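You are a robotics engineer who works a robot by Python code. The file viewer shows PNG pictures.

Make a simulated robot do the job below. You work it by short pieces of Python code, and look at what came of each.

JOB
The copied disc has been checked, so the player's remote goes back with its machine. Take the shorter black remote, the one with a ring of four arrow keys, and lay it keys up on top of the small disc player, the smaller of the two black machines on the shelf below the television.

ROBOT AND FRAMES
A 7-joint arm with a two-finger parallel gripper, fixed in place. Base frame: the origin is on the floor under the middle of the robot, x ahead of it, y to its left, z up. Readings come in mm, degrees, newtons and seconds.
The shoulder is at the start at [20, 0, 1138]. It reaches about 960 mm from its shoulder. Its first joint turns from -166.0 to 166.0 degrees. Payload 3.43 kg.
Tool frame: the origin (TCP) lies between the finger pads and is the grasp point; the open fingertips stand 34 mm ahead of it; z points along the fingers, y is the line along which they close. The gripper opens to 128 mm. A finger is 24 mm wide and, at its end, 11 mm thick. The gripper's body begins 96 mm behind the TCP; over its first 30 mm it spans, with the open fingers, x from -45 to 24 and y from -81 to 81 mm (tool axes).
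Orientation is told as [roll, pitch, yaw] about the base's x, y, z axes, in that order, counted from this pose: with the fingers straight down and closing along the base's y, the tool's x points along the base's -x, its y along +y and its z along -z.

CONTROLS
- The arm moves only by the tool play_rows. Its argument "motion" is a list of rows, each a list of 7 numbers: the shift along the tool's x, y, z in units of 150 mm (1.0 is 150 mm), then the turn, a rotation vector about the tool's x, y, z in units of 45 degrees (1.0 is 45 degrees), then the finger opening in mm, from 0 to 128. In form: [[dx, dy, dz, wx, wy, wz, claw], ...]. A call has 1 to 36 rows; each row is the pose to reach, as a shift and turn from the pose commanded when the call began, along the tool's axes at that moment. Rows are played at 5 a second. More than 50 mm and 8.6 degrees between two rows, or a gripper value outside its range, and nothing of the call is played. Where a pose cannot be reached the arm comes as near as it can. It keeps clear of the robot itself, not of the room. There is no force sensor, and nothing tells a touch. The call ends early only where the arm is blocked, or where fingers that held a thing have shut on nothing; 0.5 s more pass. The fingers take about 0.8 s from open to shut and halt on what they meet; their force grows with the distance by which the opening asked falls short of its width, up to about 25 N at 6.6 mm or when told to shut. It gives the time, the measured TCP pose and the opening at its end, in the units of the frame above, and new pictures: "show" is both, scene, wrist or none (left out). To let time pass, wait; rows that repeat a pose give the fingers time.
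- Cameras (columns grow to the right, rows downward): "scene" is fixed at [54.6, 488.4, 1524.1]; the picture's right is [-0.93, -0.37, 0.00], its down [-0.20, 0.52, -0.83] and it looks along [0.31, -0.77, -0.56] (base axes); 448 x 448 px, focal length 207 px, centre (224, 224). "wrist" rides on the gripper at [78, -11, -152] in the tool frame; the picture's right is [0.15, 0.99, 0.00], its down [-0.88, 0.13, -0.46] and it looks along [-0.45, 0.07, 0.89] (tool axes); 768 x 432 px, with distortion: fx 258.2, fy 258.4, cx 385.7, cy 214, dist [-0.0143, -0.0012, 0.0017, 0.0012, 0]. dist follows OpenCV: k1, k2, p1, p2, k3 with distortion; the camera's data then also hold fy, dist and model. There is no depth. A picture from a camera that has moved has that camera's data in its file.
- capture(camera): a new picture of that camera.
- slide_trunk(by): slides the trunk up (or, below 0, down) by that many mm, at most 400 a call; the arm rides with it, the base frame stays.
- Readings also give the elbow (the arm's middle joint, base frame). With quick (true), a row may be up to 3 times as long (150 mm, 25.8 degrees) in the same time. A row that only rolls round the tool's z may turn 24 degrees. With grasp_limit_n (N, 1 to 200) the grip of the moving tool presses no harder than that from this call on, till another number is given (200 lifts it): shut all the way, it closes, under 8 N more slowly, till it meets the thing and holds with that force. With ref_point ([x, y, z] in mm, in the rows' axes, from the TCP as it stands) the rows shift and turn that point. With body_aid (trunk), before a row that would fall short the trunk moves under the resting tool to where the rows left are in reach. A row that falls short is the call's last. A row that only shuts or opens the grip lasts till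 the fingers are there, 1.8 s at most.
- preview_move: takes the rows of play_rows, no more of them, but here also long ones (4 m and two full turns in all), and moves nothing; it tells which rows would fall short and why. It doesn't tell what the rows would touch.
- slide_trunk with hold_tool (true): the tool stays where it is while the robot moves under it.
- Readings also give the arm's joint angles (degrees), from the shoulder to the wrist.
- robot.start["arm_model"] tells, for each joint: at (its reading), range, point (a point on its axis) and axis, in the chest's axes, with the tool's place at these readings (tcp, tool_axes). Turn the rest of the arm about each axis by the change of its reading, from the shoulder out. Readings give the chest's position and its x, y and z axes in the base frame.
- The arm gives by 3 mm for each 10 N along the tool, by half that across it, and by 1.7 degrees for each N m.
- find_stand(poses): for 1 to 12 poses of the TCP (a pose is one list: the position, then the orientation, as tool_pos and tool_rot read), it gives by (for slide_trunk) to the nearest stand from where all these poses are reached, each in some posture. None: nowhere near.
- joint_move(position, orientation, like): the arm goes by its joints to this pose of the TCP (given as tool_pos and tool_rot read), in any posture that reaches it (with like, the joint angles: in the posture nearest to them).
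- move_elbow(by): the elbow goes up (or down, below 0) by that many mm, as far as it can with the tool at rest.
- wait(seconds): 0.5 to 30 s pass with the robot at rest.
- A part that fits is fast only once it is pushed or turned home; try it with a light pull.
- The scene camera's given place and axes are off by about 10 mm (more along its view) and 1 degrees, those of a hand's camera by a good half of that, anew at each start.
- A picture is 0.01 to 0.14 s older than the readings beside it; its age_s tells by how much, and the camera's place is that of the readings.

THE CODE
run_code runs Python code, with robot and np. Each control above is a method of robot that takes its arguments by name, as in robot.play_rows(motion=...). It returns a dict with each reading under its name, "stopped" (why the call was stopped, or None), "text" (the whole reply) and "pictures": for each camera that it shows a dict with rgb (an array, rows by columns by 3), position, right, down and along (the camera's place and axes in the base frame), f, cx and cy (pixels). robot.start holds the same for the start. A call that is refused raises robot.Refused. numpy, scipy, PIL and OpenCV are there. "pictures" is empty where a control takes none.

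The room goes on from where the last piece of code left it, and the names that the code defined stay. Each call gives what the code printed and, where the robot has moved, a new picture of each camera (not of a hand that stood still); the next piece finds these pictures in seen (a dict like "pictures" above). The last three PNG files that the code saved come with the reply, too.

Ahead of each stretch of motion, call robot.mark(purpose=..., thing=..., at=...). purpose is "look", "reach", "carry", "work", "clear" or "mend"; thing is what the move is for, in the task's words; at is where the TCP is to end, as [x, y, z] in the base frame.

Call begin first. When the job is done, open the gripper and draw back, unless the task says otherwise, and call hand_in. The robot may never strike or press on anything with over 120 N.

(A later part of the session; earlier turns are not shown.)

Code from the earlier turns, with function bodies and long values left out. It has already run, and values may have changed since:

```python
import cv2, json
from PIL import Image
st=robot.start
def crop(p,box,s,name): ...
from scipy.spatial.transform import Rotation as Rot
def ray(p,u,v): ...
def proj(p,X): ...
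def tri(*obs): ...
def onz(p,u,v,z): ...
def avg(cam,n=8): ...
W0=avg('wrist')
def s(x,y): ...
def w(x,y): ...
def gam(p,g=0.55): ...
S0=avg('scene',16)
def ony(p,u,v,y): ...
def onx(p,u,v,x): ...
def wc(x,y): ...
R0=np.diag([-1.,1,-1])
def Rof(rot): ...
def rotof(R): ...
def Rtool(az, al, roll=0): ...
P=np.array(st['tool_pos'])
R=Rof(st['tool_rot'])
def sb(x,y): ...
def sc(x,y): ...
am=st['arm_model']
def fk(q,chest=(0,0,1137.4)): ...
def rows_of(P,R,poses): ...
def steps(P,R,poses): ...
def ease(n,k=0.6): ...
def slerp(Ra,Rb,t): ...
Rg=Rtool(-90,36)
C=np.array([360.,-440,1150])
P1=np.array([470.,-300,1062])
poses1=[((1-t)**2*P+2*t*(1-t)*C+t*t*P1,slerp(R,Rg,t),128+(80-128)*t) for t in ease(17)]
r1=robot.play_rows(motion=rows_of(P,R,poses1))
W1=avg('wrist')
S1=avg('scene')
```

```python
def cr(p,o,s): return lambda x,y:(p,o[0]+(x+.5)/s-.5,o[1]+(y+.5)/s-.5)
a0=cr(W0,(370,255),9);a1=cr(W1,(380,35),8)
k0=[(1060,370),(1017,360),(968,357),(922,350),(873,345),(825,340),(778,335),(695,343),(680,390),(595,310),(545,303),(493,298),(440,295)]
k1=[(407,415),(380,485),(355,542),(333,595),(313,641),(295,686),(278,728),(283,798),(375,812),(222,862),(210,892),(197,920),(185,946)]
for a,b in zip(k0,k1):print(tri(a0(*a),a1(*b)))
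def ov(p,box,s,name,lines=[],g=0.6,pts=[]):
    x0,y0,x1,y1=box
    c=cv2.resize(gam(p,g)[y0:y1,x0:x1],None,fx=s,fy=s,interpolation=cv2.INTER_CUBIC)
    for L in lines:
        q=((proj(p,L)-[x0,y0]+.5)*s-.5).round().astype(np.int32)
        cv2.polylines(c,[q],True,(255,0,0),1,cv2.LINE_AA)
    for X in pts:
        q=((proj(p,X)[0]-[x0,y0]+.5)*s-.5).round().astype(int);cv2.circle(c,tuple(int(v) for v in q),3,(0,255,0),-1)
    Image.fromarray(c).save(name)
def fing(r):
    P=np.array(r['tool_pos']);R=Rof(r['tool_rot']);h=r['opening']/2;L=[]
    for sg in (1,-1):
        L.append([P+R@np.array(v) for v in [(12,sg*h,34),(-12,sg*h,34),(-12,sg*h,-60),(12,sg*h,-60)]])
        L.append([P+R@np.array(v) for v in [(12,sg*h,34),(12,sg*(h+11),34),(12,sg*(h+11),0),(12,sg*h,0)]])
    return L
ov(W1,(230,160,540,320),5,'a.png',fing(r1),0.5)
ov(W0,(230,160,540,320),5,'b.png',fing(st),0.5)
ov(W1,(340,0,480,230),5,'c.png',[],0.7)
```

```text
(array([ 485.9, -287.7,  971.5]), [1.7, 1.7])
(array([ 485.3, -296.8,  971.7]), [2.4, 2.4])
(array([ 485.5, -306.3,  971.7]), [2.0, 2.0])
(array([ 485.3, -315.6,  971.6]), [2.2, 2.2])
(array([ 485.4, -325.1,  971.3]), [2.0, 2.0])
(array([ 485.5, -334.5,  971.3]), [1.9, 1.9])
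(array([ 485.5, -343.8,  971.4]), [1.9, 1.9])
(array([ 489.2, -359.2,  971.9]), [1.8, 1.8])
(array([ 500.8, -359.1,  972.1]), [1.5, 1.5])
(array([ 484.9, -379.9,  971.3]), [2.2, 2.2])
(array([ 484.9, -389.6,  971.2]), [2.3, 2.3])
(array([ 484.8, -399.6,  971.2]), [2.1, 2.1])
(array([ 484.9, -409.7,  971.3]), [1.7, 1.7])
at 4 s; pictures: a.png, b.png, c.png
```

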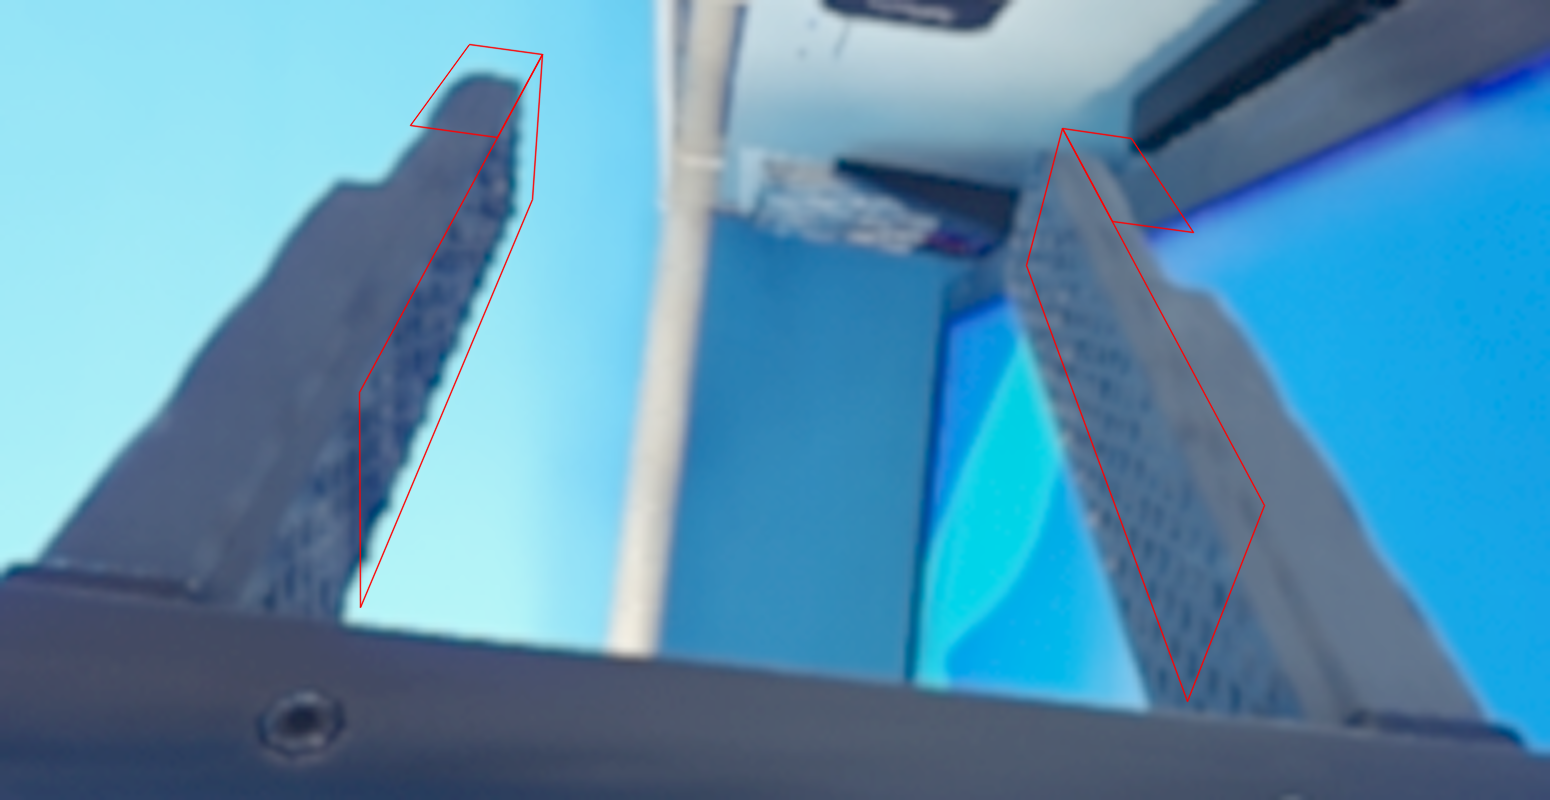

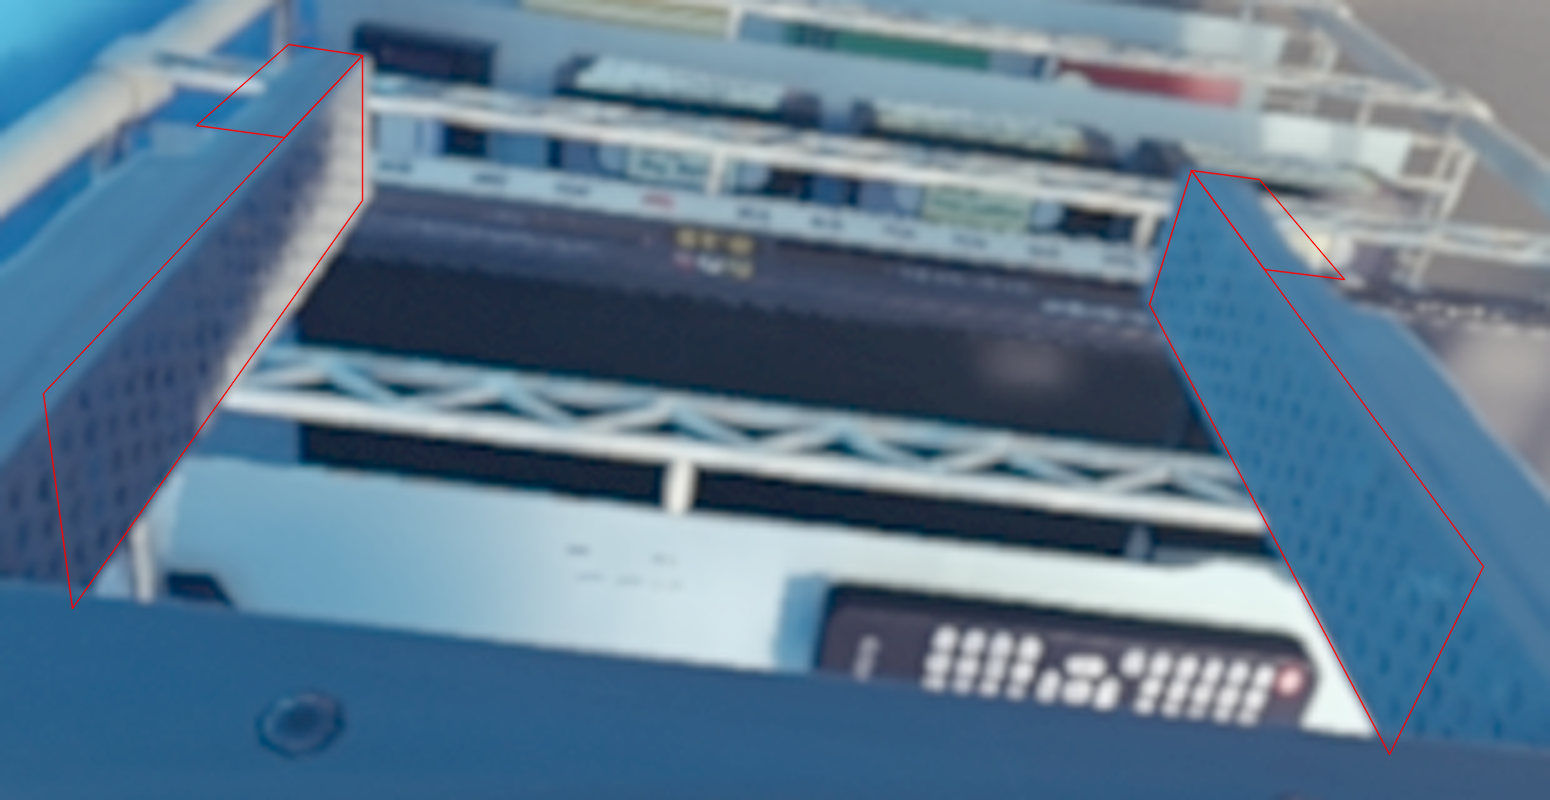

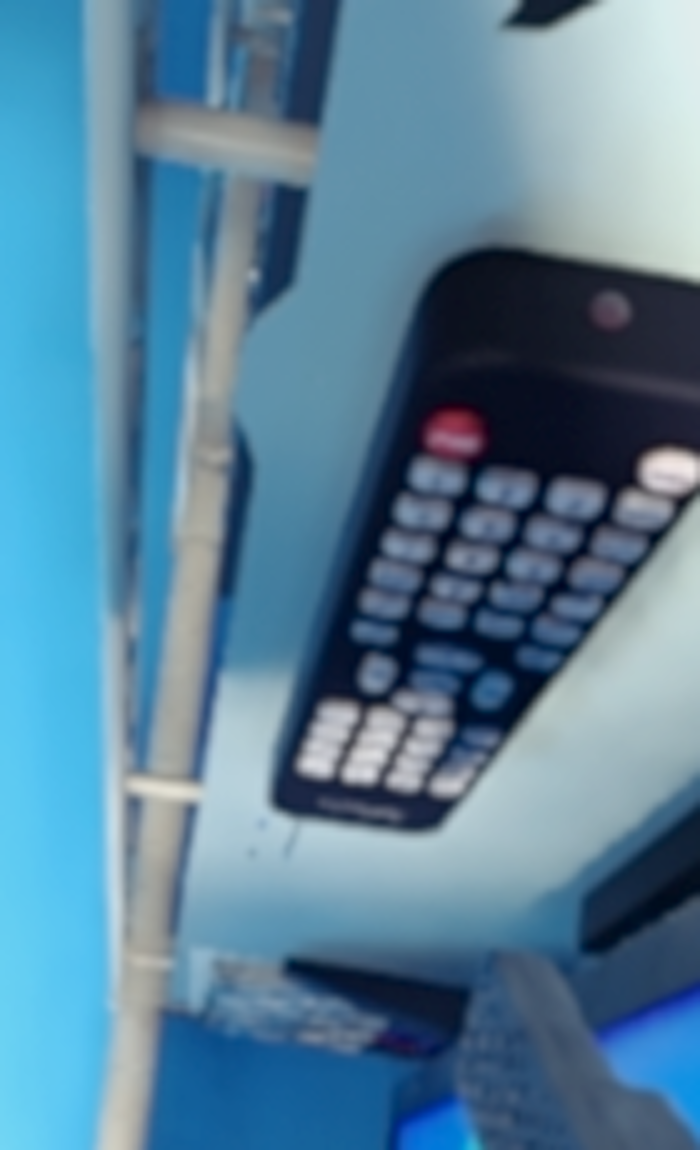

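```python
c=robot.capture(camera='wrist');print(c.keys());print(c['text'])
for p,r in ((W0,st),(W1,r1)):
    P_=np.array(r['tool_pos']);R_=Rof(r['tool_rot'])
    print(R_.T@(p['position']-P_),R_.T@p['right'],R_.T@p['along'])
print(c['pictures']['wrist']['position'],W1['position'],seen['wrist']['position'], r1['pictures'].keys())
print(fk(r1['joint angles'])[0])
```

```text
dict_keys(['stopped', 'text', 'taken', 'pictures'])
taken
[  79.2  -10.6 -152.5] [ 1.456e-01  9.893e-01 -1.000e-04] [-0.4502  0.0663  0.8904]
[  75.96056785  -12.9        -153.02771688] [0.14609152 0.9893     0.00180735] [-0.45210676  0.0651      0.88958031]
[ 456.7 -128.6 1090.2] [ 456.7 -128.6 1090.2] [ 456.7 -128.6 1090.2] dict_keys([])
[ 468.52035527 -297.23513156 1062.02037911]
at 4 s; pictures: none, as the robot has not moved
```

```python
b0=cr(W0,(230,160),5);b1=cr(W1,(230,160),5);c1=cr(W1,(340,0),5);d1=cr(W1,(440,70),6)
print('mark1',tri(b0(577,549),c1(253,853)),'mark2',tri(b0(663,559),c1(262,823)))
print('crossbar/liner',tri(b0(677,514),c1(200,790)))
print('foot tip',tri(b0(215,577),b1(836,160)))
print('tab',tri(a0(860,172),c1(293,280)),tri(a0(935,152),c1(252,325)))
for z in (968,970):
    h=onz(*a1(640,322),z);print('head top',h,'bottom',ony(*a1(665,141),h[1]+1),'led',ony(*a1(657,215),h[1]+2))
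    print(' right edge',onz(*a1(850,440),z),onz(*a1(400,1020),z),' left',onz(*a1(345,370),z),onz(*a1(122,990),z),' tail',onz(*a1(250,1040),z))
for z in (948,951):print('left bottom',onz(*a1(338,235),z),onz(*a1(118,920),z))
print('red,white',onz(*a1(407,418),971.4),onz(*a1(753,478),971.4),'last row',onz(*a1(185,946),971.4),onz(*a1(400,978),971.4))
print('TV lower right corner',tri(b1(950,322),s(703,155)), 'TV edge',[onx(*d1(x,y),600) for x,y in((1300,15),(140,712))])
```

```text
mark1 (array([ 481.3, -537.9,  951. ]), [1.5, 1.5]) mark2 (array([ 481. , -507.9,  951.2]), [1.4, 1.4])
crossbar/liner (array([ 462.3, -504.8,  946.2]), [0.6, 0.6])
foot tip (array([ 508.9, -661.9,  954.3]), [1.0, 1.0])
tab (array([ 467.7, -318.4,  930.8]), [5.3, 5.3]) (array([ 457.9, -311.5,  942.1]), [0.2, 0.2])
head top [ 503.8 -277.9  968. ] bottom [ 504.4 -276.9  951.6] led [ 503.9 -275.9  959.5]
 right edge [ 526.5 -287.6  968. ] [ 524.5 -437.1  968. ]  left [ 481.7 -289.6  968. ] [ 480.3 -441.7  968. ]  tail [ 503.6 -455.5  968. ]
head top [ 503.1 -275.4  970. ] bottom [ 503.6 -274.4  953.9] led [ 503.1 -273.4  961.8]
 right edge [ 525.4 -285.   970. ] [ 523.4 -432.   970. ]  left [ 481.3 -287.   970. ] [ 479.9 -436.5  970. ]  tail [ 502.9 -450.2  970. ]
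left bottom [ 481.  -297.9  948. ] [ 479.7 -461.4  948. ]
left bottom [ 480.5 -294.3  951. ] [ 479.2 -454.3  951. ]
red,white [ 487.6 -289.9  971.4] [ 519.  -290.1  971.4] last row [ 486.5 -412.3  971.4] [ 518.4 -412.3  971.4]
TV lower right corner (array([ 589. , -746.1, 1011.5]), [8.2, 8.2]) TV edge [array([ 600. , -239.5,  976. ]), array([ 600. , -518. ,  971.2])]
at 4 s; pictures: none, as the robot has not moved
```

```python
CAM=np.array([78.,-11,-152])
def tcp_cam(W,R): return W['position']-R@CAM
Pc=(tcp_cam(W1,Rg)+np.array(r1['tool_pos']))/2
P2=np.array([502.5,-333,1004]);C=np.array([497.,-318,1040])
poses=[((1-t)**2*Pc+2*t*(1-t)*C+t*t*P2,Rg,80-8*t) for t in ease(6)]
robot.mark(purpose="reach",thing="shorter black remote",at=[502.5,-343,984.5])
r2=robot.play_rows(motion=rows_of(Pc,Rg,poses))
print(r2['text'])
W2=avg('wrist');S2=avg('scene');print(tcp_cam(W2,Rg),fk(r2['joint angles'])[0])
ov(W2,(290,90,480,240),7,'a.png',fing(r2),0.6)
crop(S2,(110,130,260,280),6,'b.png')
```

```text
clock: 5.9
tool_pos: [503.8, -336.0, 1003.9]
tool_rot: [0.4, -54.0, -90.7]
opening: 70.8
joint angles: [-5.7, 41.6, -27.9, 102.3, -58.6, 40.8, 123.3]
elbow: [284.3, 11.1, 1384.8]
joints allow a turn about the tool's z of: [140.0, -300.0]
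trunk travel left (down, up): [-202.0, 122.0]
chest position: [0.1, -0.7, 1137.6]
chest axes: [[1.0, 0.0, 0.0], [0.0, 1.0, 0.0], [0.0, 0.0, 1.0]]
[ 502.7        -336.81783282 1006.15996721] [ 502.90774645 -336.27411677 1003.42994595]
at 6 s; pictures: scene, wrist, a.png, b.png
```

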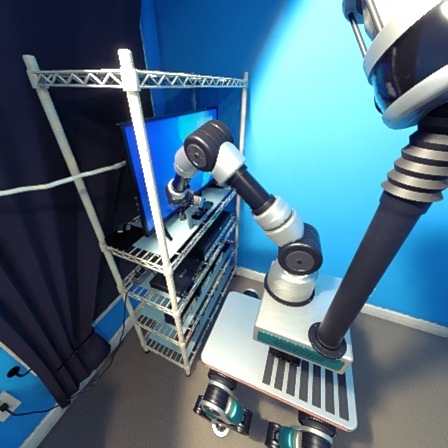

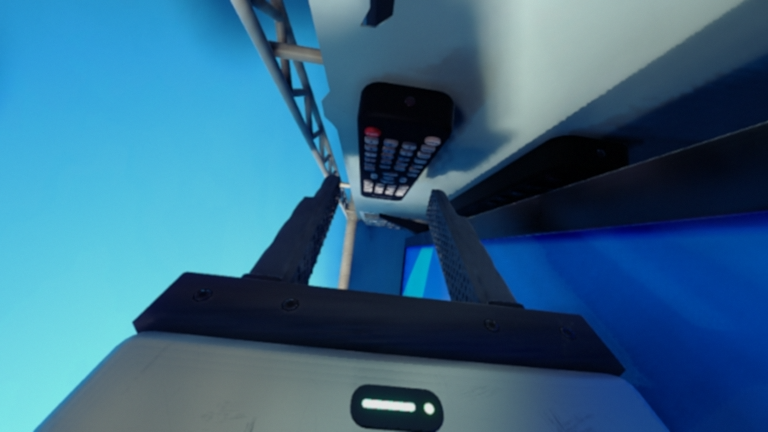

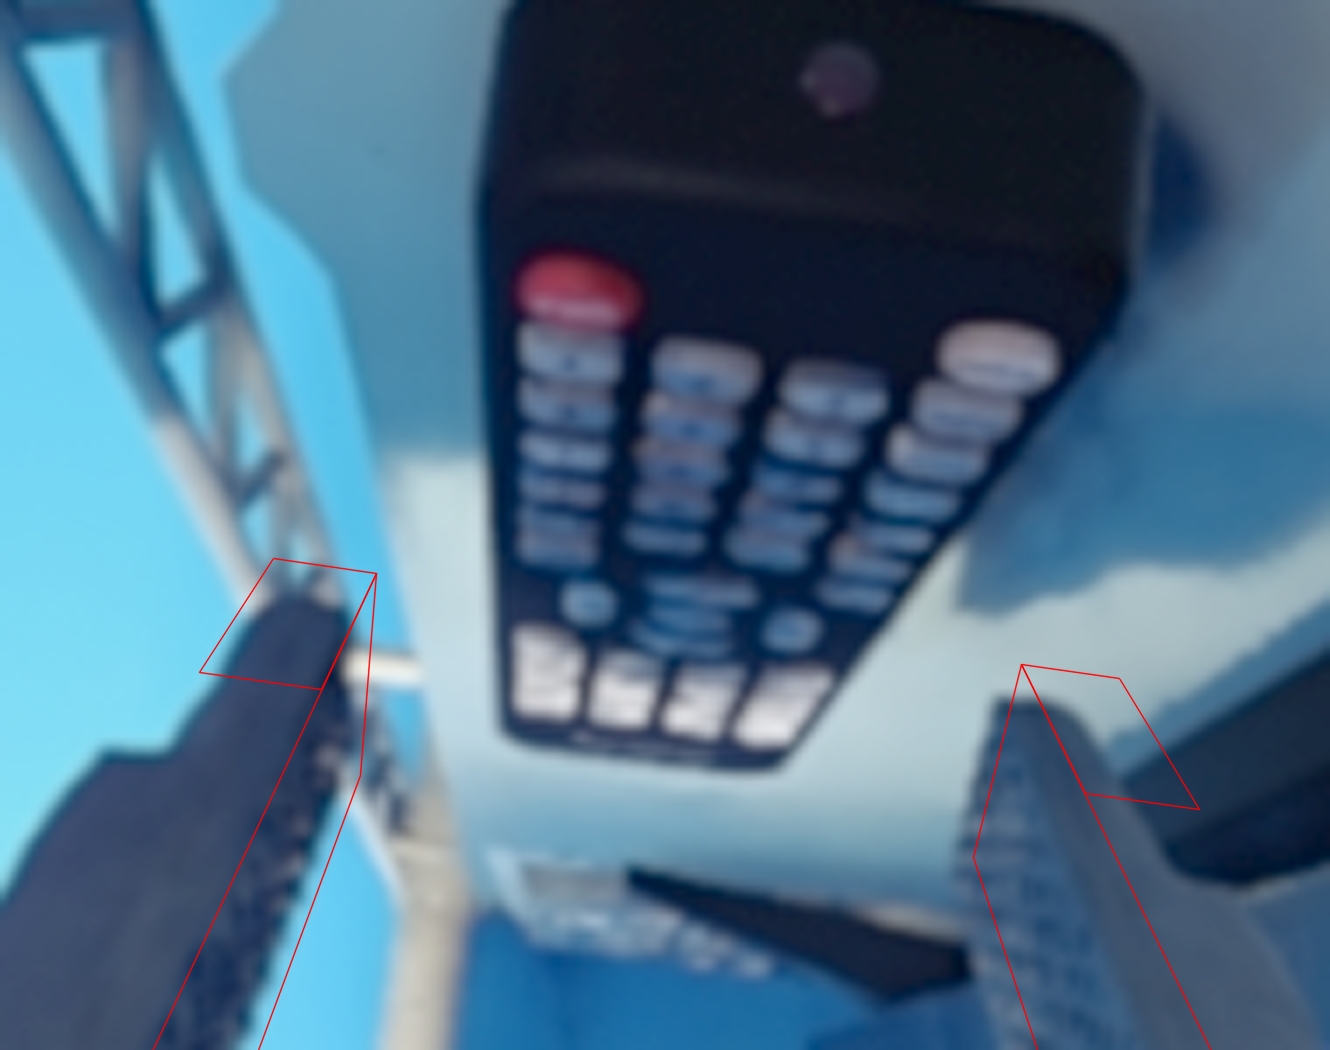

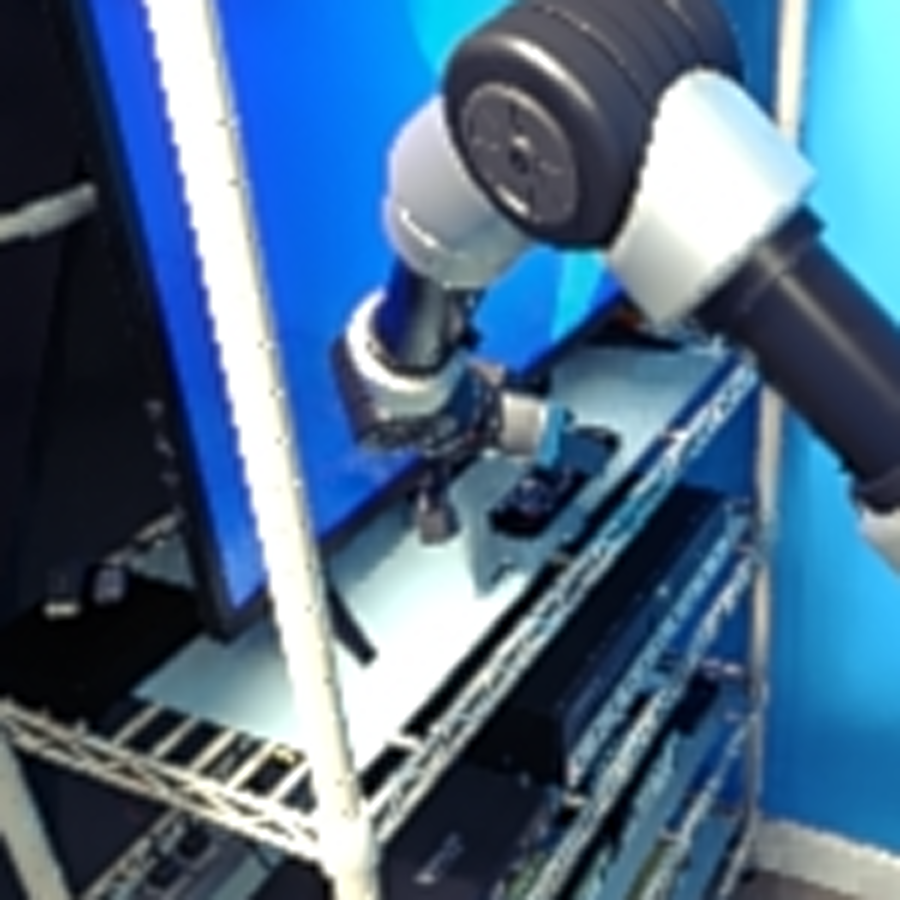

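```python
from scipy.optimize import least_squares
a2=cr(W2,(290,90),7)
Rc0=np.stack([R0.T@W0['right'],R0.T@W0['down'],R0.T@W0['along']],1)
views={id(W0):(W0,st),id(W1):(W1,r1),id(W2):(W2,r2)}
tracks={f'k{i}':[a0(*a),a1(*b)] for i,(a,b) in enumerate(zip(k0,k1))}
tracks['k0'].append(a2(578,295));tracks['k1'].append(a2(570,355));tracks['k2'].append(a2(567,406));tracks['k3'].append(a2(563,451));tracks['k7'].append(a2(589,604));tracks['k8'].append(a2(690,617));tracks['k12'].append(a2(545,705))
tracks['white']=[a1(753,473),a2(998,358)]
tracks['led']=[a1(657,215),a2(840,78)]
tracks['rarrow']=[a1(466,823),a2(791,629)]
tracks['two']=[a1(491,508),a2(704,382)];tracks['three']=[a1(602,524),a2(835,402)]
tracks['m1']=[b0(577,549),c1(253,853)];tracks['m2']=[b0(663,559),c1(262,823)]
tracks['cross']=[b0(677,514),c1(200,790),a2(422,670)]
tracks['foot']=[b0(215,577),b1(836,162),a2(627,875)]
fobs=[(b0(362,55),(12,-64.1,34)),(b0(368,200),(-12,-64.1,34)),(b0(1182,168),(12,64.1,34)),(b0(1143,298),(-12,64.1,34)),
      (b1(523,80),(12,-40,34)),(b1(1042,148),(12,40,34)),(b1(1004,285),(-12,40,34)),(a2(347,608),(12,-35.5,34)),(a2(997,698),(12,35.5,34)),(a2(953,885),(-12,35.5,34))]
def mk(W,P,R,x):
    Rc=R@Rot.from_rotvec(x[3:6],degrees=True).as_matrix()@Rc0
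    q=dict(W);q.update(position=P+R@(CAM+x[:3]),right=Rc[:,0],down=Rc[:,1],along=Rc[:,2]);return q
def ba(tracks,views):
    ids=list(views);nm=list(tracks);nv=len(ids)
    X0=np.array([tri(*tracks[n])[0] for n in nm])
    def cams(x):
        out={};ps={}
        for i,k in enumerate(ids):
            W,r=views[k];e=x[6+6*i:12+6*i]
            ps[k]=(np.array(r['tool_pos'])+e[:3],Rot.from_rotvec(e[3:],degrees=True).as_matrix()@Rof(r['tool_rot']))
            out[k]=mk(W,*ps[k],x)
        return out,ps
    def f(x):
        cs,_=cams(x);X=x[6+6*nv:].reshape(-1,3)
        res=[x[:3]/4,x[3:6]/.5]
        for i in range(nv):res+=[x[6+6*i:9+6*i]/.7,x[9+6*i:12+6*i]/.15]
        for n,Xi in zip(nm,X):
            for W,u,v in tracks[n]:res.append((proj(cs[id(W)],Xi)[0]-[u,v])/.6)
        ct=mk(W0,np.zeros(3),np.eye(3),x)
        for (W,u,v),Xt in fobs:res.append((proj(ct,Xt)[0]-[u,v])/1.5)
        return np.concatenate(res)
    so=least_squares(f,np.r_[np.zeros(6+6*nv),X0.ravel()],loss='soft_l1')
    x=so.x;cs,ps=cams(x)
    sd=np.sqrt(np.diag(np.linalg.inv(so.jac.T@so.jac)))
    return x[:6],cs,ps,dict(zip(nm,x[6+6*nv:].reshape(-1,3).round(1))),np.sqrt(np.mean(so.fun**2)),sd
mount,cs,ps,X,rms,sd=ba(tracks,views)
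print(mount.round(2),sd[:6].round(2),rms,sd[24:27]);print(X);print([ (p.round(1),rotof(r).round(1)) for p,r in ps.values()])
A2=cr(cs[id(W2)],(290,90),7)
zt=X['k0'][2]-1.5
h=onz(*A2(820,205),zt);print(h,ony(cs[id(W2)],410,86,X['led'][1]-1.5),onz(*A2(650,760),zt))
```

```text
[ 3.35  0.5  -1.42 -0.06 -0.43  0.25] [1.1  1.21 1.52 0.24 0.3  0.33] 0.4554331316877764 [0.9445737  2.1949196  1.25074309]
{'k0': array([ 490.2, -285.2,  969.3]), 'k1': array([ 489.9, -294.5,  969.7]), 'k2': array([ 489.9, -304.1,  969.7]), 'k3': array([ 489.7, -313.5,  969.8]), 'k4': array([ 489.7, -323.1,  969.2]), 'k5': array([ 489.8, -332.7,  969.2]), 'k6': array([ 489.7, -342.1,  969.3]), 'k7': array([ 493.5, -357.8,  969.8]), 'k8': array([ 504.8, -357.8,  969.9]), 'k9': array([ 489.2, -378.8,  969.2]), 'k10': array([ 489.2, -388.7,  969.2]), 'k11': array([ 489. , -398.8,  969.1]), 'k12': array([ 488.9, -409.1,  969.4]), 'white': array([ 520.6, -284.6,  969.8]), 'led': array([ 505.5, -269. ,  960.1]), 'rarrow': array([ 516. , -357.2,  969.8]), 'two': array([ 500.3, -294.8,  970.2]), 'three': array([ 510.4, -293.6,  970.9]), 'm1': array([ 484.9, -539. ,  948.9]), 'm2': array([ 484.8, -508.6,  949. ]), 'cross': array([ 464. , -505.8,  942.6]), 'foot': array([ 512.2, -664.6,  953.6])}
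[(array([ 263.2, -499.4, 1152.6]), array([ 0. , -0.1, -0. ])), (array([ 469.4, -297. , 1062. ]), array([ -0. , -54.1, -90.1])), (array([ 503.8, -336. , 1003.8]), array([  0.4, -54. , -90.6]))]
[ 505.3 -271.   967.8] [ 505.1 -270.5  951.8] [ 505.8 -444.6  967.8]
at 6 s; pictures: none, as the robot has not moved
```

```python
Pc=np.array(r2['tool_pos']);Rc=Rof(r2['tool_rot'])
Rg2=Rtool(-90.5,36);P3=np.array([505,-340,983.7])
poses=[(Pc+(P3-Pc)*t,slerp(Rc,Rg2,t),71-9*t) for t in (.4,.8,1)]
robot.mark(purpose="reach",thing="shorter black remote",at=P3.tolist())
r3=robot.play_rows(motion=rows_of(Pc,Rc,poses));print(r3['text'])
if r3['stopped'] is None and abs(r3['tool_pos'][2]-P3[2])<2.5:
    r4=robot.play_rows(motion=[[0,0,0,0,0,0,0]]);print(r4['text'])
W4=avg('wrist')
ov(W4,(290,110,490,270),6,'a.png',[],0.6)
```

```text
clock: 7.1
tool_pos: [504.2, -339.1, 981.7]
tool_rot: [-0.4, -54.3, -89.9]
opening: 61.2
joint angles: [-5.7, 44.8, -28.2, 101.6, -59.1, 39.4, 125.3]
elbow: [296.4, 10.5, 1370.7]
joints allow a turn about the tool's z of: [140.0, -300.0]
trunk travel left (down, up): [-202.0, 122.0]
chest position: [0.1, -0.7, 1137.6]
chest axes: [[1.0, 0.0, 0.0], [0.0, 1.0, 0.0], [0.0, 0.0, 1.0]]
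clock: 8.0
tool_pos: [504.3, -339.1, 981.7]
tool_rot: [-0.4, -54.2, -89.9]
opening: 47.1
joint angles: [-5.7, 44.8, -28.2, 101.6, -59.1, 39.4, 125.2]
elbow: [296.4, 10.5, 1370.7]
joints allow a turn about the tool's z of: [140.0, -300.0]
trunk travel left (down, up): [-202.0, 122.0]
chest position: [0.1, -0.7, 1137.6]
chest axes: [[1.0, 0.0, 0.0], [0.0, 1.0, 0.0], [0.0, 0.0, 1.0]]
at 8 s; pictures: scene, wrist, a.png
```

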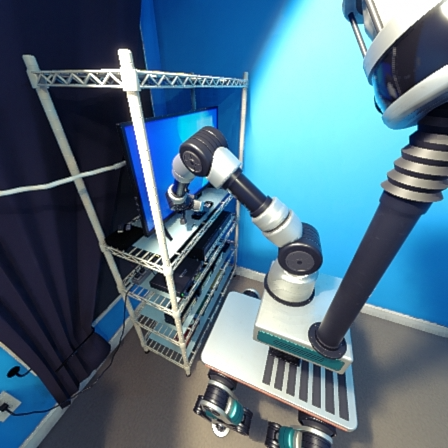

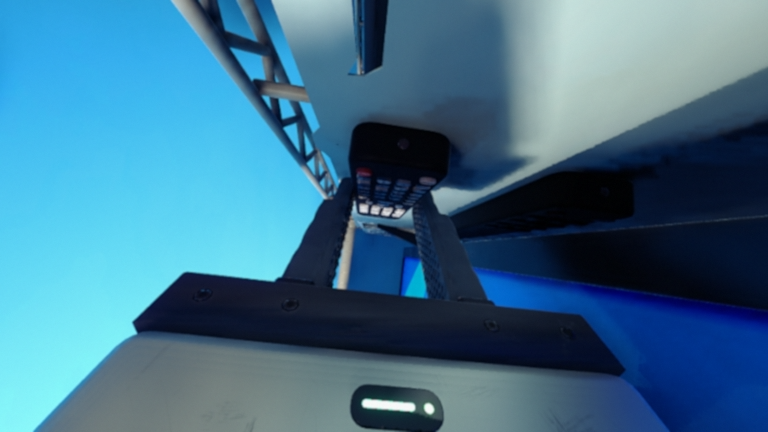

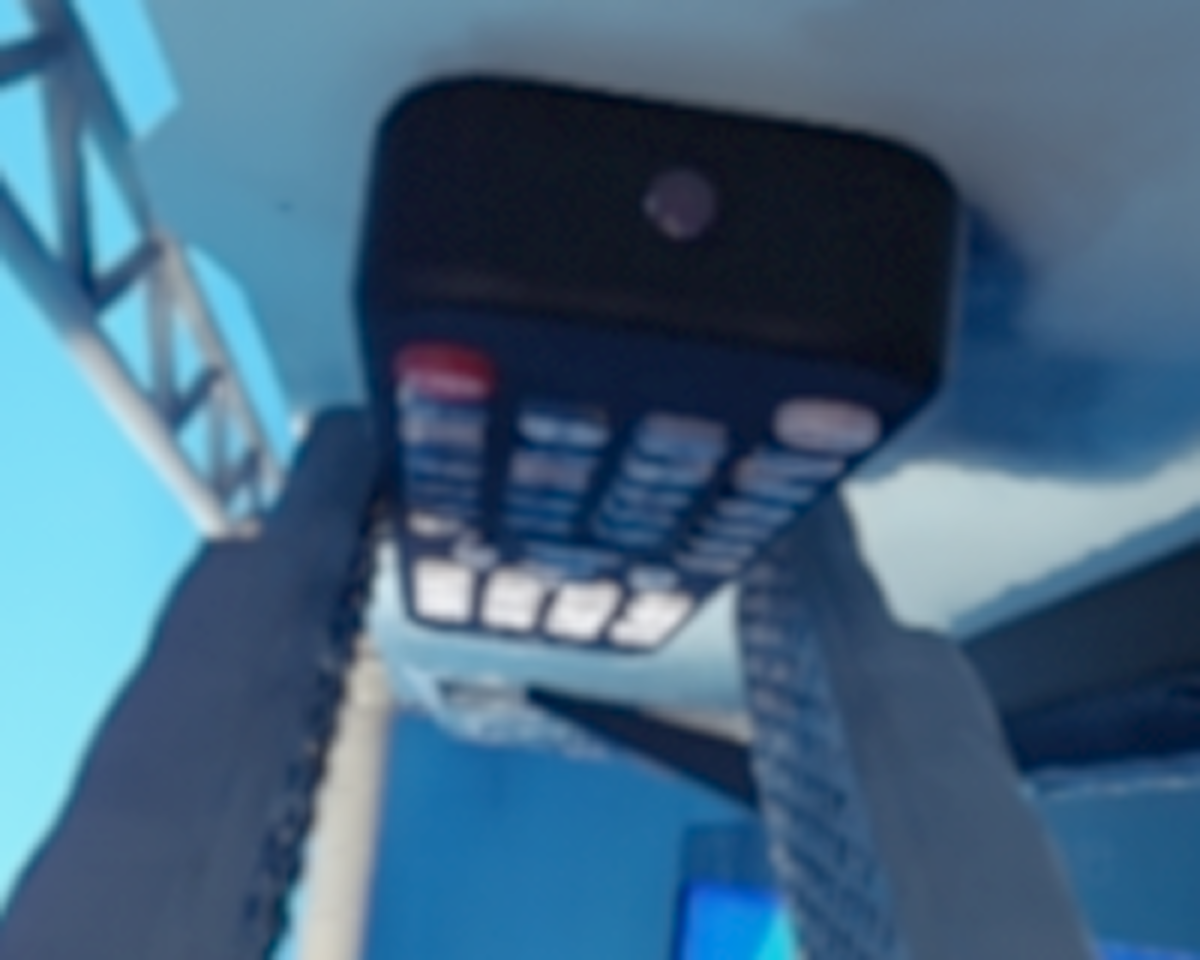

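```python
C0=cs[id(W0)]
def w_(x,y):return (C0,)+w(x,y)[1:]
sa=cr(S0,(235,95),10);sf=cr(S0,(180,170),14);s1c=cr(S1,(155,160),14)
P0=np.array(st['tool_pos'])
known=[(X['k0'],sf(258,648)[1:]),(X['foot'],sf(610,250)[1:]),(X['cross'],sf(575,455)[1:]),(X['k8'],sf(312,532)[1:]),
       (P0+R0@[0,70,34],sa(187,895)[1:]),(P0+R0@[0,-68,34],sa(253,797)[1:]),(cs[id(W1)]['position']-12*cs[id(W1)]['along'],s1c(403,715)[1:]),
       ]
pairs=[(s(408,725),w_(1290,520)),(s(458,985),w_(1015,312)),(s(832,210),(C0,185,226)),(s(822,425),w_(80,195)),(s(812,750),w_(250,70))]
def mks(x):
    Q=Rot.from_rotvec(x[3:6],degrees=True).as_matrix();q=dict(S0)
    q.update(position=S0['position']+x[:3],right=Q@S0['right'],down=Q@S0['down'],along=Q@S0['along']);return q
def f(x):
    c=mks(x);res=[x[:3]/10,x[3:6]/1]
    for Xk,uv in known:res.append((proj(c,Xk)[0]-uv)/.7)
    for (a,b),Xi in zip(pairs,x[6:].reshape(-1,3)):
        res+=[(proj(c,Xi)[0]-a[1:])/1.5,(proj(b[0],Xi)[0]-b[1:])/2]
    return np.concatenate(res)
so=least_squares(f,np.r_[np.zeros(6),np.ravel([tri(*p)[0] for p in pairs])]);print(so.x[:6].round(1),so.x[6:].reshape(-1,3).round(),np.sqrt(np.mean(so.fun**2)))
SC=mks(so.x)
SB=cr(SC,(135,235),13);SCc=cr(SC,(125,165),10);S3=cr(SC,(0,0),3)
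for z in (680,690,700):print(z,[onz(*SB(*q),z) for q in [(195,612),(590,755),(865,345)]])
print('player FL',tri(SB(590,755),w_(985,350)))
print('big top FR',tri(SCc(1045,480),w_(190,310)),'top FL',[onx(*SB(880,190),x) for x in (455,470)])
print('arm base',ony(*S3(868,868),0))
for z in (880,900):print('platform',onz(*S3(765,985),z),onz(*S3(1055,1080),z))
print('truss W0 top,bottom',onx(*w_(410,420),436),onx(*w_(410,385),436))
C2=cs[id(W2)]
print('truss',tri((C0,)+b0(682,452)[1:],(cs[id(W1)],)+c1(118,785)[1:]))
ov(W0,(430,180,620,300),7,'a.png',[],0.5)
```

```text
[ -4.7  -2.4 -12.6  -0.1   0.8   0.3] [[ 444.   58.  934.]
 [ 444.   56.  651.]
 [ 455. -827.  918.]
 [ 465. -837.  615.]
 [ 456. -831.    3.]] 0.5832742644317026
680 [array([650.7, -29.4, 680. ]), array([473.7, -30.7, 680. ]), array([ 478. , -260.3,  680. ])]
690 [array([643.4, -23.2, 690. ]), array([468.6, -24.5, 690. ]), array([ 472.9, -251.3,  690. ])]
700 [array([636.2, -17. , 700. ]), array([463.5, -18.3, 700. ]), array([ 467.7, -242.3,  700. ])]
player FL (array([457. ,  -8.9, 715.6]), [1.3, 1.3])
big top FR (array([ 478.1, -684.6,  770.8]), [6.9, 6.9]) top FL [array([ 455. , -240.5,  792.4]), array([ 470. , -267.4,  765.7])]
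arm base [ 11.    0.  965.4]
platform [ 85.2 118.4 880. ] [-188.   103.8  880. ]
platform [ 84.  130.1 900. ] [-180.5  115.9  900. ]
truss W0 top,bottom [ 436.  -506.4  951.2] [ 436.  -508.7  916. ]
truss (array([ 440. , -506.5,  944.8]), [1.1, 1.1])
at 8 s; pictures: a.png
```

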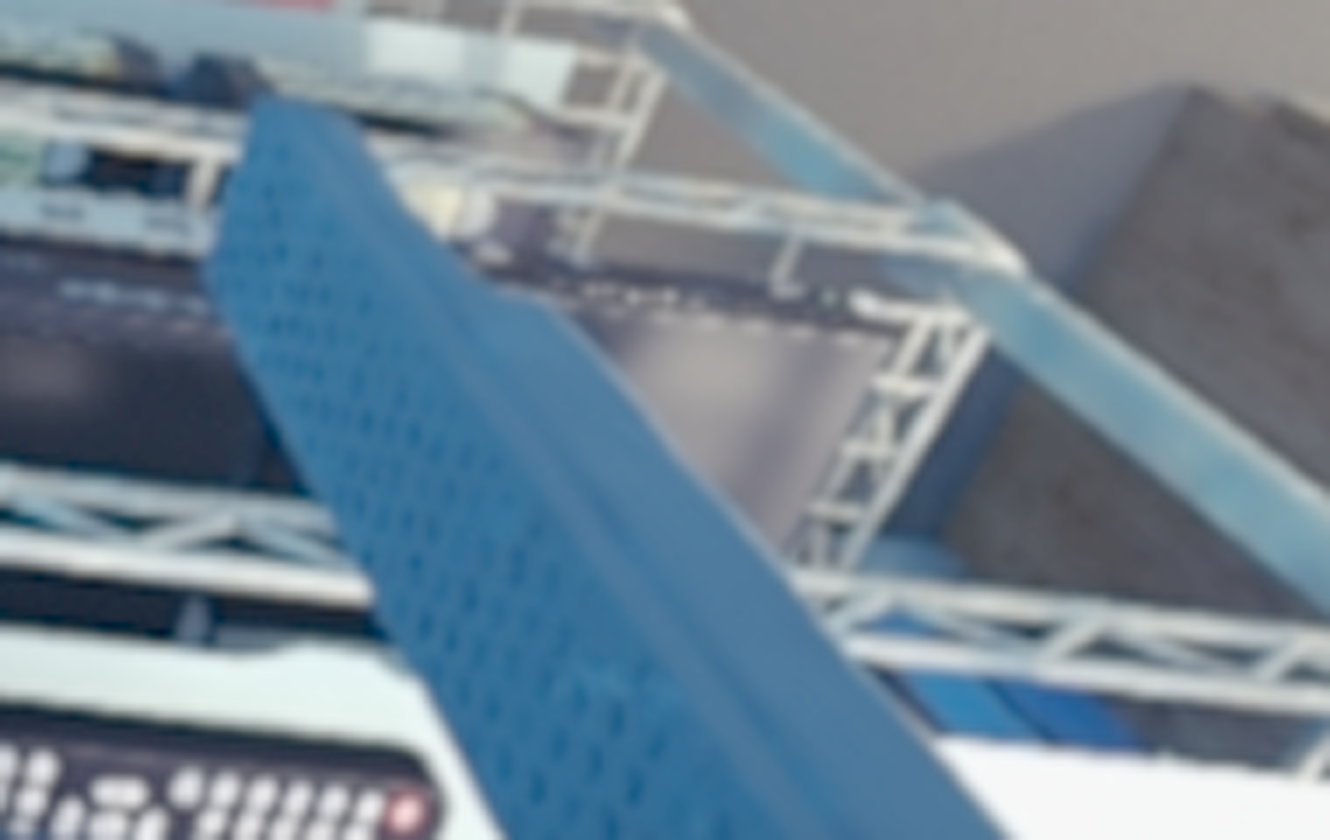

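```python
from scipy.interpolate import CubicSpline
import itertools
Pg=np.array(r4['tool_pos']);Rgr=Rof(r4['tool_rot'])
def grid(a,b,c): return np.array(list(itertools.product(np.linspace(*a),np.linspace(*b),np.linspace(*c))))
rem_t=(grid((480.5,528.5,3),(-445,-270,12),(951,970,2))-Pg)@Rgr
parts={'remote':(rem_t,0),'fing':(grid((-12,12,2),(-45,45,3),(-96,34,6)),0),'house':(grid((-45,24,4),(-75,75,7),(-160,-96,4)),0),
       'neck':(grid((0,0,1),(0,0,1),(-251,-170,5)),42),'wrist':(np.array([[0,0,-251.]]),62),'cam':(np.array([[86,-11,-162.]]),28)}
boxes={'tvshelf':((436,-840,906),(800,70,950)),'tv':((590,-780,975),(650,-10,1430)),'post':((430,40,0),(465,75,1560)),'big':((462,-700,640),(760,-258,775)),
       'small':((465,-255,640),(655,-15,700)),'shelf2':((436,-840,610),(800,70,660)),'plat':((-200,-180,840),(115,180,970)),'base':((-70,-95,960),(112,95,1210)),'top':((436,-840,1470),(800,70,1520))}
def bd(Q,b): 
    return np.linalg.norm(np.maximum(0,np.maximum(np.array(b[0])-Q,Q-np.array(b[1]))),axis=1).min()
def ik(p,r,q0):
    def f(q):
        a,b,_,_=fk(q);return np.r_[a-p,Rot.from_matrix(b@r.T).as_rotvec(degrees=True)*5,(q-q0)*.02]
    return least_squares(f,q0).x
def clear(p,r,q=None,skip=()):
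    out=[]
    ps={n:(p+Q@r.T,rad) for n,(Q,rad) in parts.items()}
    if q is not None:
        pts=fk(q)[2];ps['fore']=(np.linspace(pts[4],pts[5],8),52);ps['elbow']=(pts[3:4],85)
    for n,(Q,rad) in ps.items():
        for m,b in boxes.items():
            if (n,m) not in skip:out.append((round(bd(Q,b)-rad),n,m))
    return sorted(out)[:3]
def Ryaw(d):return Rot.from_euler('z',d,degrees=True).as_matrix()@Rgr
def path(wps,n,k=.6):
    wps=np.array(wps,float);d=np.r_[0,np.cumsum(np.linalg.norm(np.diff(wps,axis=0)*[1,1,1,3.5],axis=1))]
    sp=CubicSpline(d/d[-1],wps,bc_type='natural');return sp(ease(n,k))
wps=[(*Pg,0),(498,-337,1018,0),(425,-326,1030,2),(345,-305,992,6),(332,-262,890,14),(360,-205,800,35),(408,-158,764,65),(445,-138,755,90)]
q=np.array(r4['joint angles']);pp=path(wps,30)
poses=[(v[:3],Ryaw(v[3]),0) for v in pp]
for p,r,g in poses:
    q=ik(p,r,q);print(p.round(),q.round(),fk(q)[2][3].round(),clear(p,r,q))
for p in [(500,-138,745),(540,-138,738),(540,-138,722)]:
    q=ik(np.array(p),Ryaw(90),q);print(p,q.round(),fk(q)[2][3].round(),clear(np.array(p),Ryaw(90),q,[('remote','small'),('fing','small')]))
print(steps(Pg,Rgr,poses))
print(robot.preview_move(motion=rows_of(Pg,Rgr,poses+[(np.array([545,-138,720.]),Ryaw(90),0)]))['text'])
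```

```text
[ 504. -339.  993.] [ -6.  43. -28. 102. -59.  40. 124.] [ 290.   10. 1378.] [(10, 'house', 'tv'), (12, 'remote', 'tvshelf'), (13, 'fing', 'tvshelf')]
[ 502. -338. 1006.] [ -6.  41. -28. 102. -58.  41. 122.] [ 283.    9. 1386.] [(12, 'house', 'tv'), (24, 'wrist', 'tv'), (26, 'remote', 'tvshelf')]
[ 497. -337. 1019.] [ -6.  39. -28. 103. -58.  42. 121.] [ 273.    9. 1396.] [(17, 'house', 'tv'), (29, 'wrist', 'tv'), (38, 'remote', 'tvshelf')]
[ 486. -335. 1028.] [ -7.  37. -29. 106. -60.  41. 122.] [ 262.   11. 1406.] [(29, 'house', 'tv'), (42, 'wrist', 'tv'), (48, 'remote', 'tvshelf')]
[ 467. -332. 1033.] [ -8.  34. -30. 110. -62.  40. 124.] [ 249.   15. 1417.] [(48, 'house', 'tv'), (52, 'remote', 'tvshelf'), (53, 'fing', 'tvshelf')]
[ 443. -329. 1032.] [-10.  32. -32. 116. -66.  38. 128.] [ 236.   19. 1427.] [(52, 'remote', 'tvshelf'), (53, 'fing', 'tvshelf'), (71, 'fore', 'post')]
[ 417. -325. 1028.] [-12.  29. -35. 121. -72.  37. 133.] [ 223.   23. 1436.] [(48, 'remote', 'tvshelf'), (49, 'fing', 'tvshelf'), (82, 'cam', 'tvshelf')]
[ 391. -320. 1022.] [-14.  28. -36. 127. -78.  35. 139.] [ 212.   25. 1443.] [(42, 'fing', 'tvshelf'), (44, 'remote', 'tvshelf'), (89, 'cam', 'tvshelf')]
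[ 368. -314. 1012.] [-15.  27. -38. 132. -85.  34. 147.] [ 206.   27. 1446.] [(39, 'fing', 'tvshelf'), (47, 'remote', 'tvshelf'), (98, 'house', 'tvshelf')]
[ 349. -307.  997.] [-15.  27. -37. 137. -93.  33. 156.] [ 208.   29. 1445.] [(44, 'fing', 'tvshelf'), (55, 'remote', 'tvshelf'), (86, 'house', 'tvshelf')]
[ 337. -299.  977.] [ -15.   29.  -36.  140. -102.   34.  166.] [ 218.   30. 1438.] [(52, 'fing', 'tvshelf'), (62, 'remote', 'tvshelf'), (73, 'house', 'tvshelf')]
[ 330. -289.  953.] [ -13.   32.  -33.  142. -109.   35.  176.] [ 238.   31. 1425.] [(56, 'fing', 'tvshelf'), (59, 'house', 'tvshelf'), (66, 'remote', 'tvshelf')]
[ 329. -278.  926.] [ -12.   37.  -29.  143. -116.   38.  185.] [ 261.   32. 1406.] [(51, 'house', 'tvshelf'), (57, 'fing', 'tvshelf'), (64, 'remote', 'tvshelf')]
[ 331. -266.  898.] [ -10.   42.  -25.  144. -121.   41.  193.] [ 284.   33. 1382.] [(49, 'house', 'tvshelf'), (56, 'fing', 'tvshelf'), (61, 'elbow', 'post')]
[ 335. -253.  872.] [  -9.   47.  -21.  144. -126.   45.  199.] [ 305.   34. 1358.] [(40, 'elbow', 'post'), (46, 'house', 'tvshelf'), (61, 'fing', 'tvshelf')]
[ 340. -241.  849.] [  -9.   52.  -19.  143. -130.   49.  204.] [ 322.   36. 1334.] [(23, 'elbow', 'post'), (43, 'house', 'tvshelf'), (55, 'fore', 'post')]
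[ 346. -228.  829.] [  -9.   56.  -17.  143. -134.   53.  208.] [ 335.   38. 1310.] [(10, 'elbow', 'post'), (43, 'house', 'tvshelf'), (48, 'fore', 'post')]
[ 353. -215.  812.] [  -9.   60.  -15.  143. -139.   58.  210.] [ 346.   41. 1289.] [(-1, 'elbow', 'post'), (36, 'remote', 'big'), (43, 'fore', 'post')]
[ 361. -203.  798.] [  -9.   63.  -15.  142. -143.   62.  212.] [ 354.   43. 1269.] [(-9, 'elbow', 'post'), (19, 'remote', 'big'), (40, 'fore', 'post')]
[ 370. -192.  787.] [  -9.   66.  -15.  142. -148.   66.  212.] [ 360.   46. 1252.] [(-15, 'elbow', 'post'), (4, 'remote', 'big'), (39, 'fore', 'post')]
[ 380. -182.  779.] [  -9.   68.  -16.  142. -154.   69.  212.] [ 364.   47. 1238.] [(-19, 'elbow', 'post'), (6, 'remote', 'big'), (38, 'fore', 'post')]
[ 390. -172.  772.] [ -10.   70.  -17.  141. -159.   73.  212.] [ 367.   47. 1226.] [(-22, 'elbow', 'post'), (4, 'remote', 'big'), (38, 'fore', 'post')]
[ 399. -164.  767.] [ -10.   72.  -19.  140. -165.   76.  212.] [ 370.   47. 1216.] [(-25, 'elbow', 'post'), (19, 'remote', 'big'), (37, 'remote', 'small')]
[ 408. -158.  764.] [ -10.   73.  -21.  140. -170.   78.  211.] [ 372.   46. 1208.] [(-27, 'elbow', 'post'), (33, 'remote', 'small'), (34, 'remote', 'big')]
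[ 417. -153.  761.] [  -9.   75.  -23.  139. -176.   81.  210.] [ 373.   44. 1200.] [(-28, 'elbow', 'post'), (31, 'remote', 'small'), (34, 'fing', 'small')]
[ 424. -148.  759.] [  -9.   76.  -25.  137. -181.   83.  210.] [ 375.   42. 1194.] [(-30, 'elbow', 'post'), (29, 'remote', 'small'), (31, 'fing', 'small')]
[ 431. -145.  758.] [  -9.   77.  -27.  136. -186.   84.  209.] [ 376.   40. 1188.] [(-31, 'elbow', 'post'), (27, 'remote', 'small'), (29, 'fing', 'small')]
[ 436. -142.  757.] [  -9.   78.  -29.  135. -190.   85.  209.] [ 377.   39. 1184.] [(-32, 'elbow', 'post'), (26, 'remote', 'small'), (27, 'fing', 'small')]
[ 441. -140.  756.] [  -9.   78.  -31.  134. -193.   87.  208.] [ 377.   37. 1179.] [(-32, 'elbow', 'post'), (25, 'remote', 'small'), (26, 'fing', 'small')]
[ 445. -138.  755.] [  -9.   79.  -32.  133. -196.   87.  208.] [ 378.   36. 1176.] [(-33, 'elbow', 'post'), (24, 'remote', 'small'), (25, 'fing', 'small')]
(500, -138, 745) [ -10.   78.  -32.  125. -196.   78.  211.] [ 376.   43. 1184.] [(-31, 'elbow', 'post'), (29, 'fore', 'post'), (49, 'house', 'tvshelf')]
(540, -138, 738) [ -10.   78.  -32.  118. -196.   72.  212.] [ 376.   44. 1184.] [(-31, 'elbow', 'post'), (18, 'fore', 'post'), (28, 'fore', 'tvshelf')]
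(540, -138, 722) [ -10.   80.  -31.  116. -195.   72.  212.] [ 378.   42. 1169.] [(-33, 'elbow', 'post'), (18, 'fore', 'post'), (25, 'fore', 'tvshelf')]
[30.2  6. ]
every row is in reach
at 8 s; pictures: scene, wrist
```

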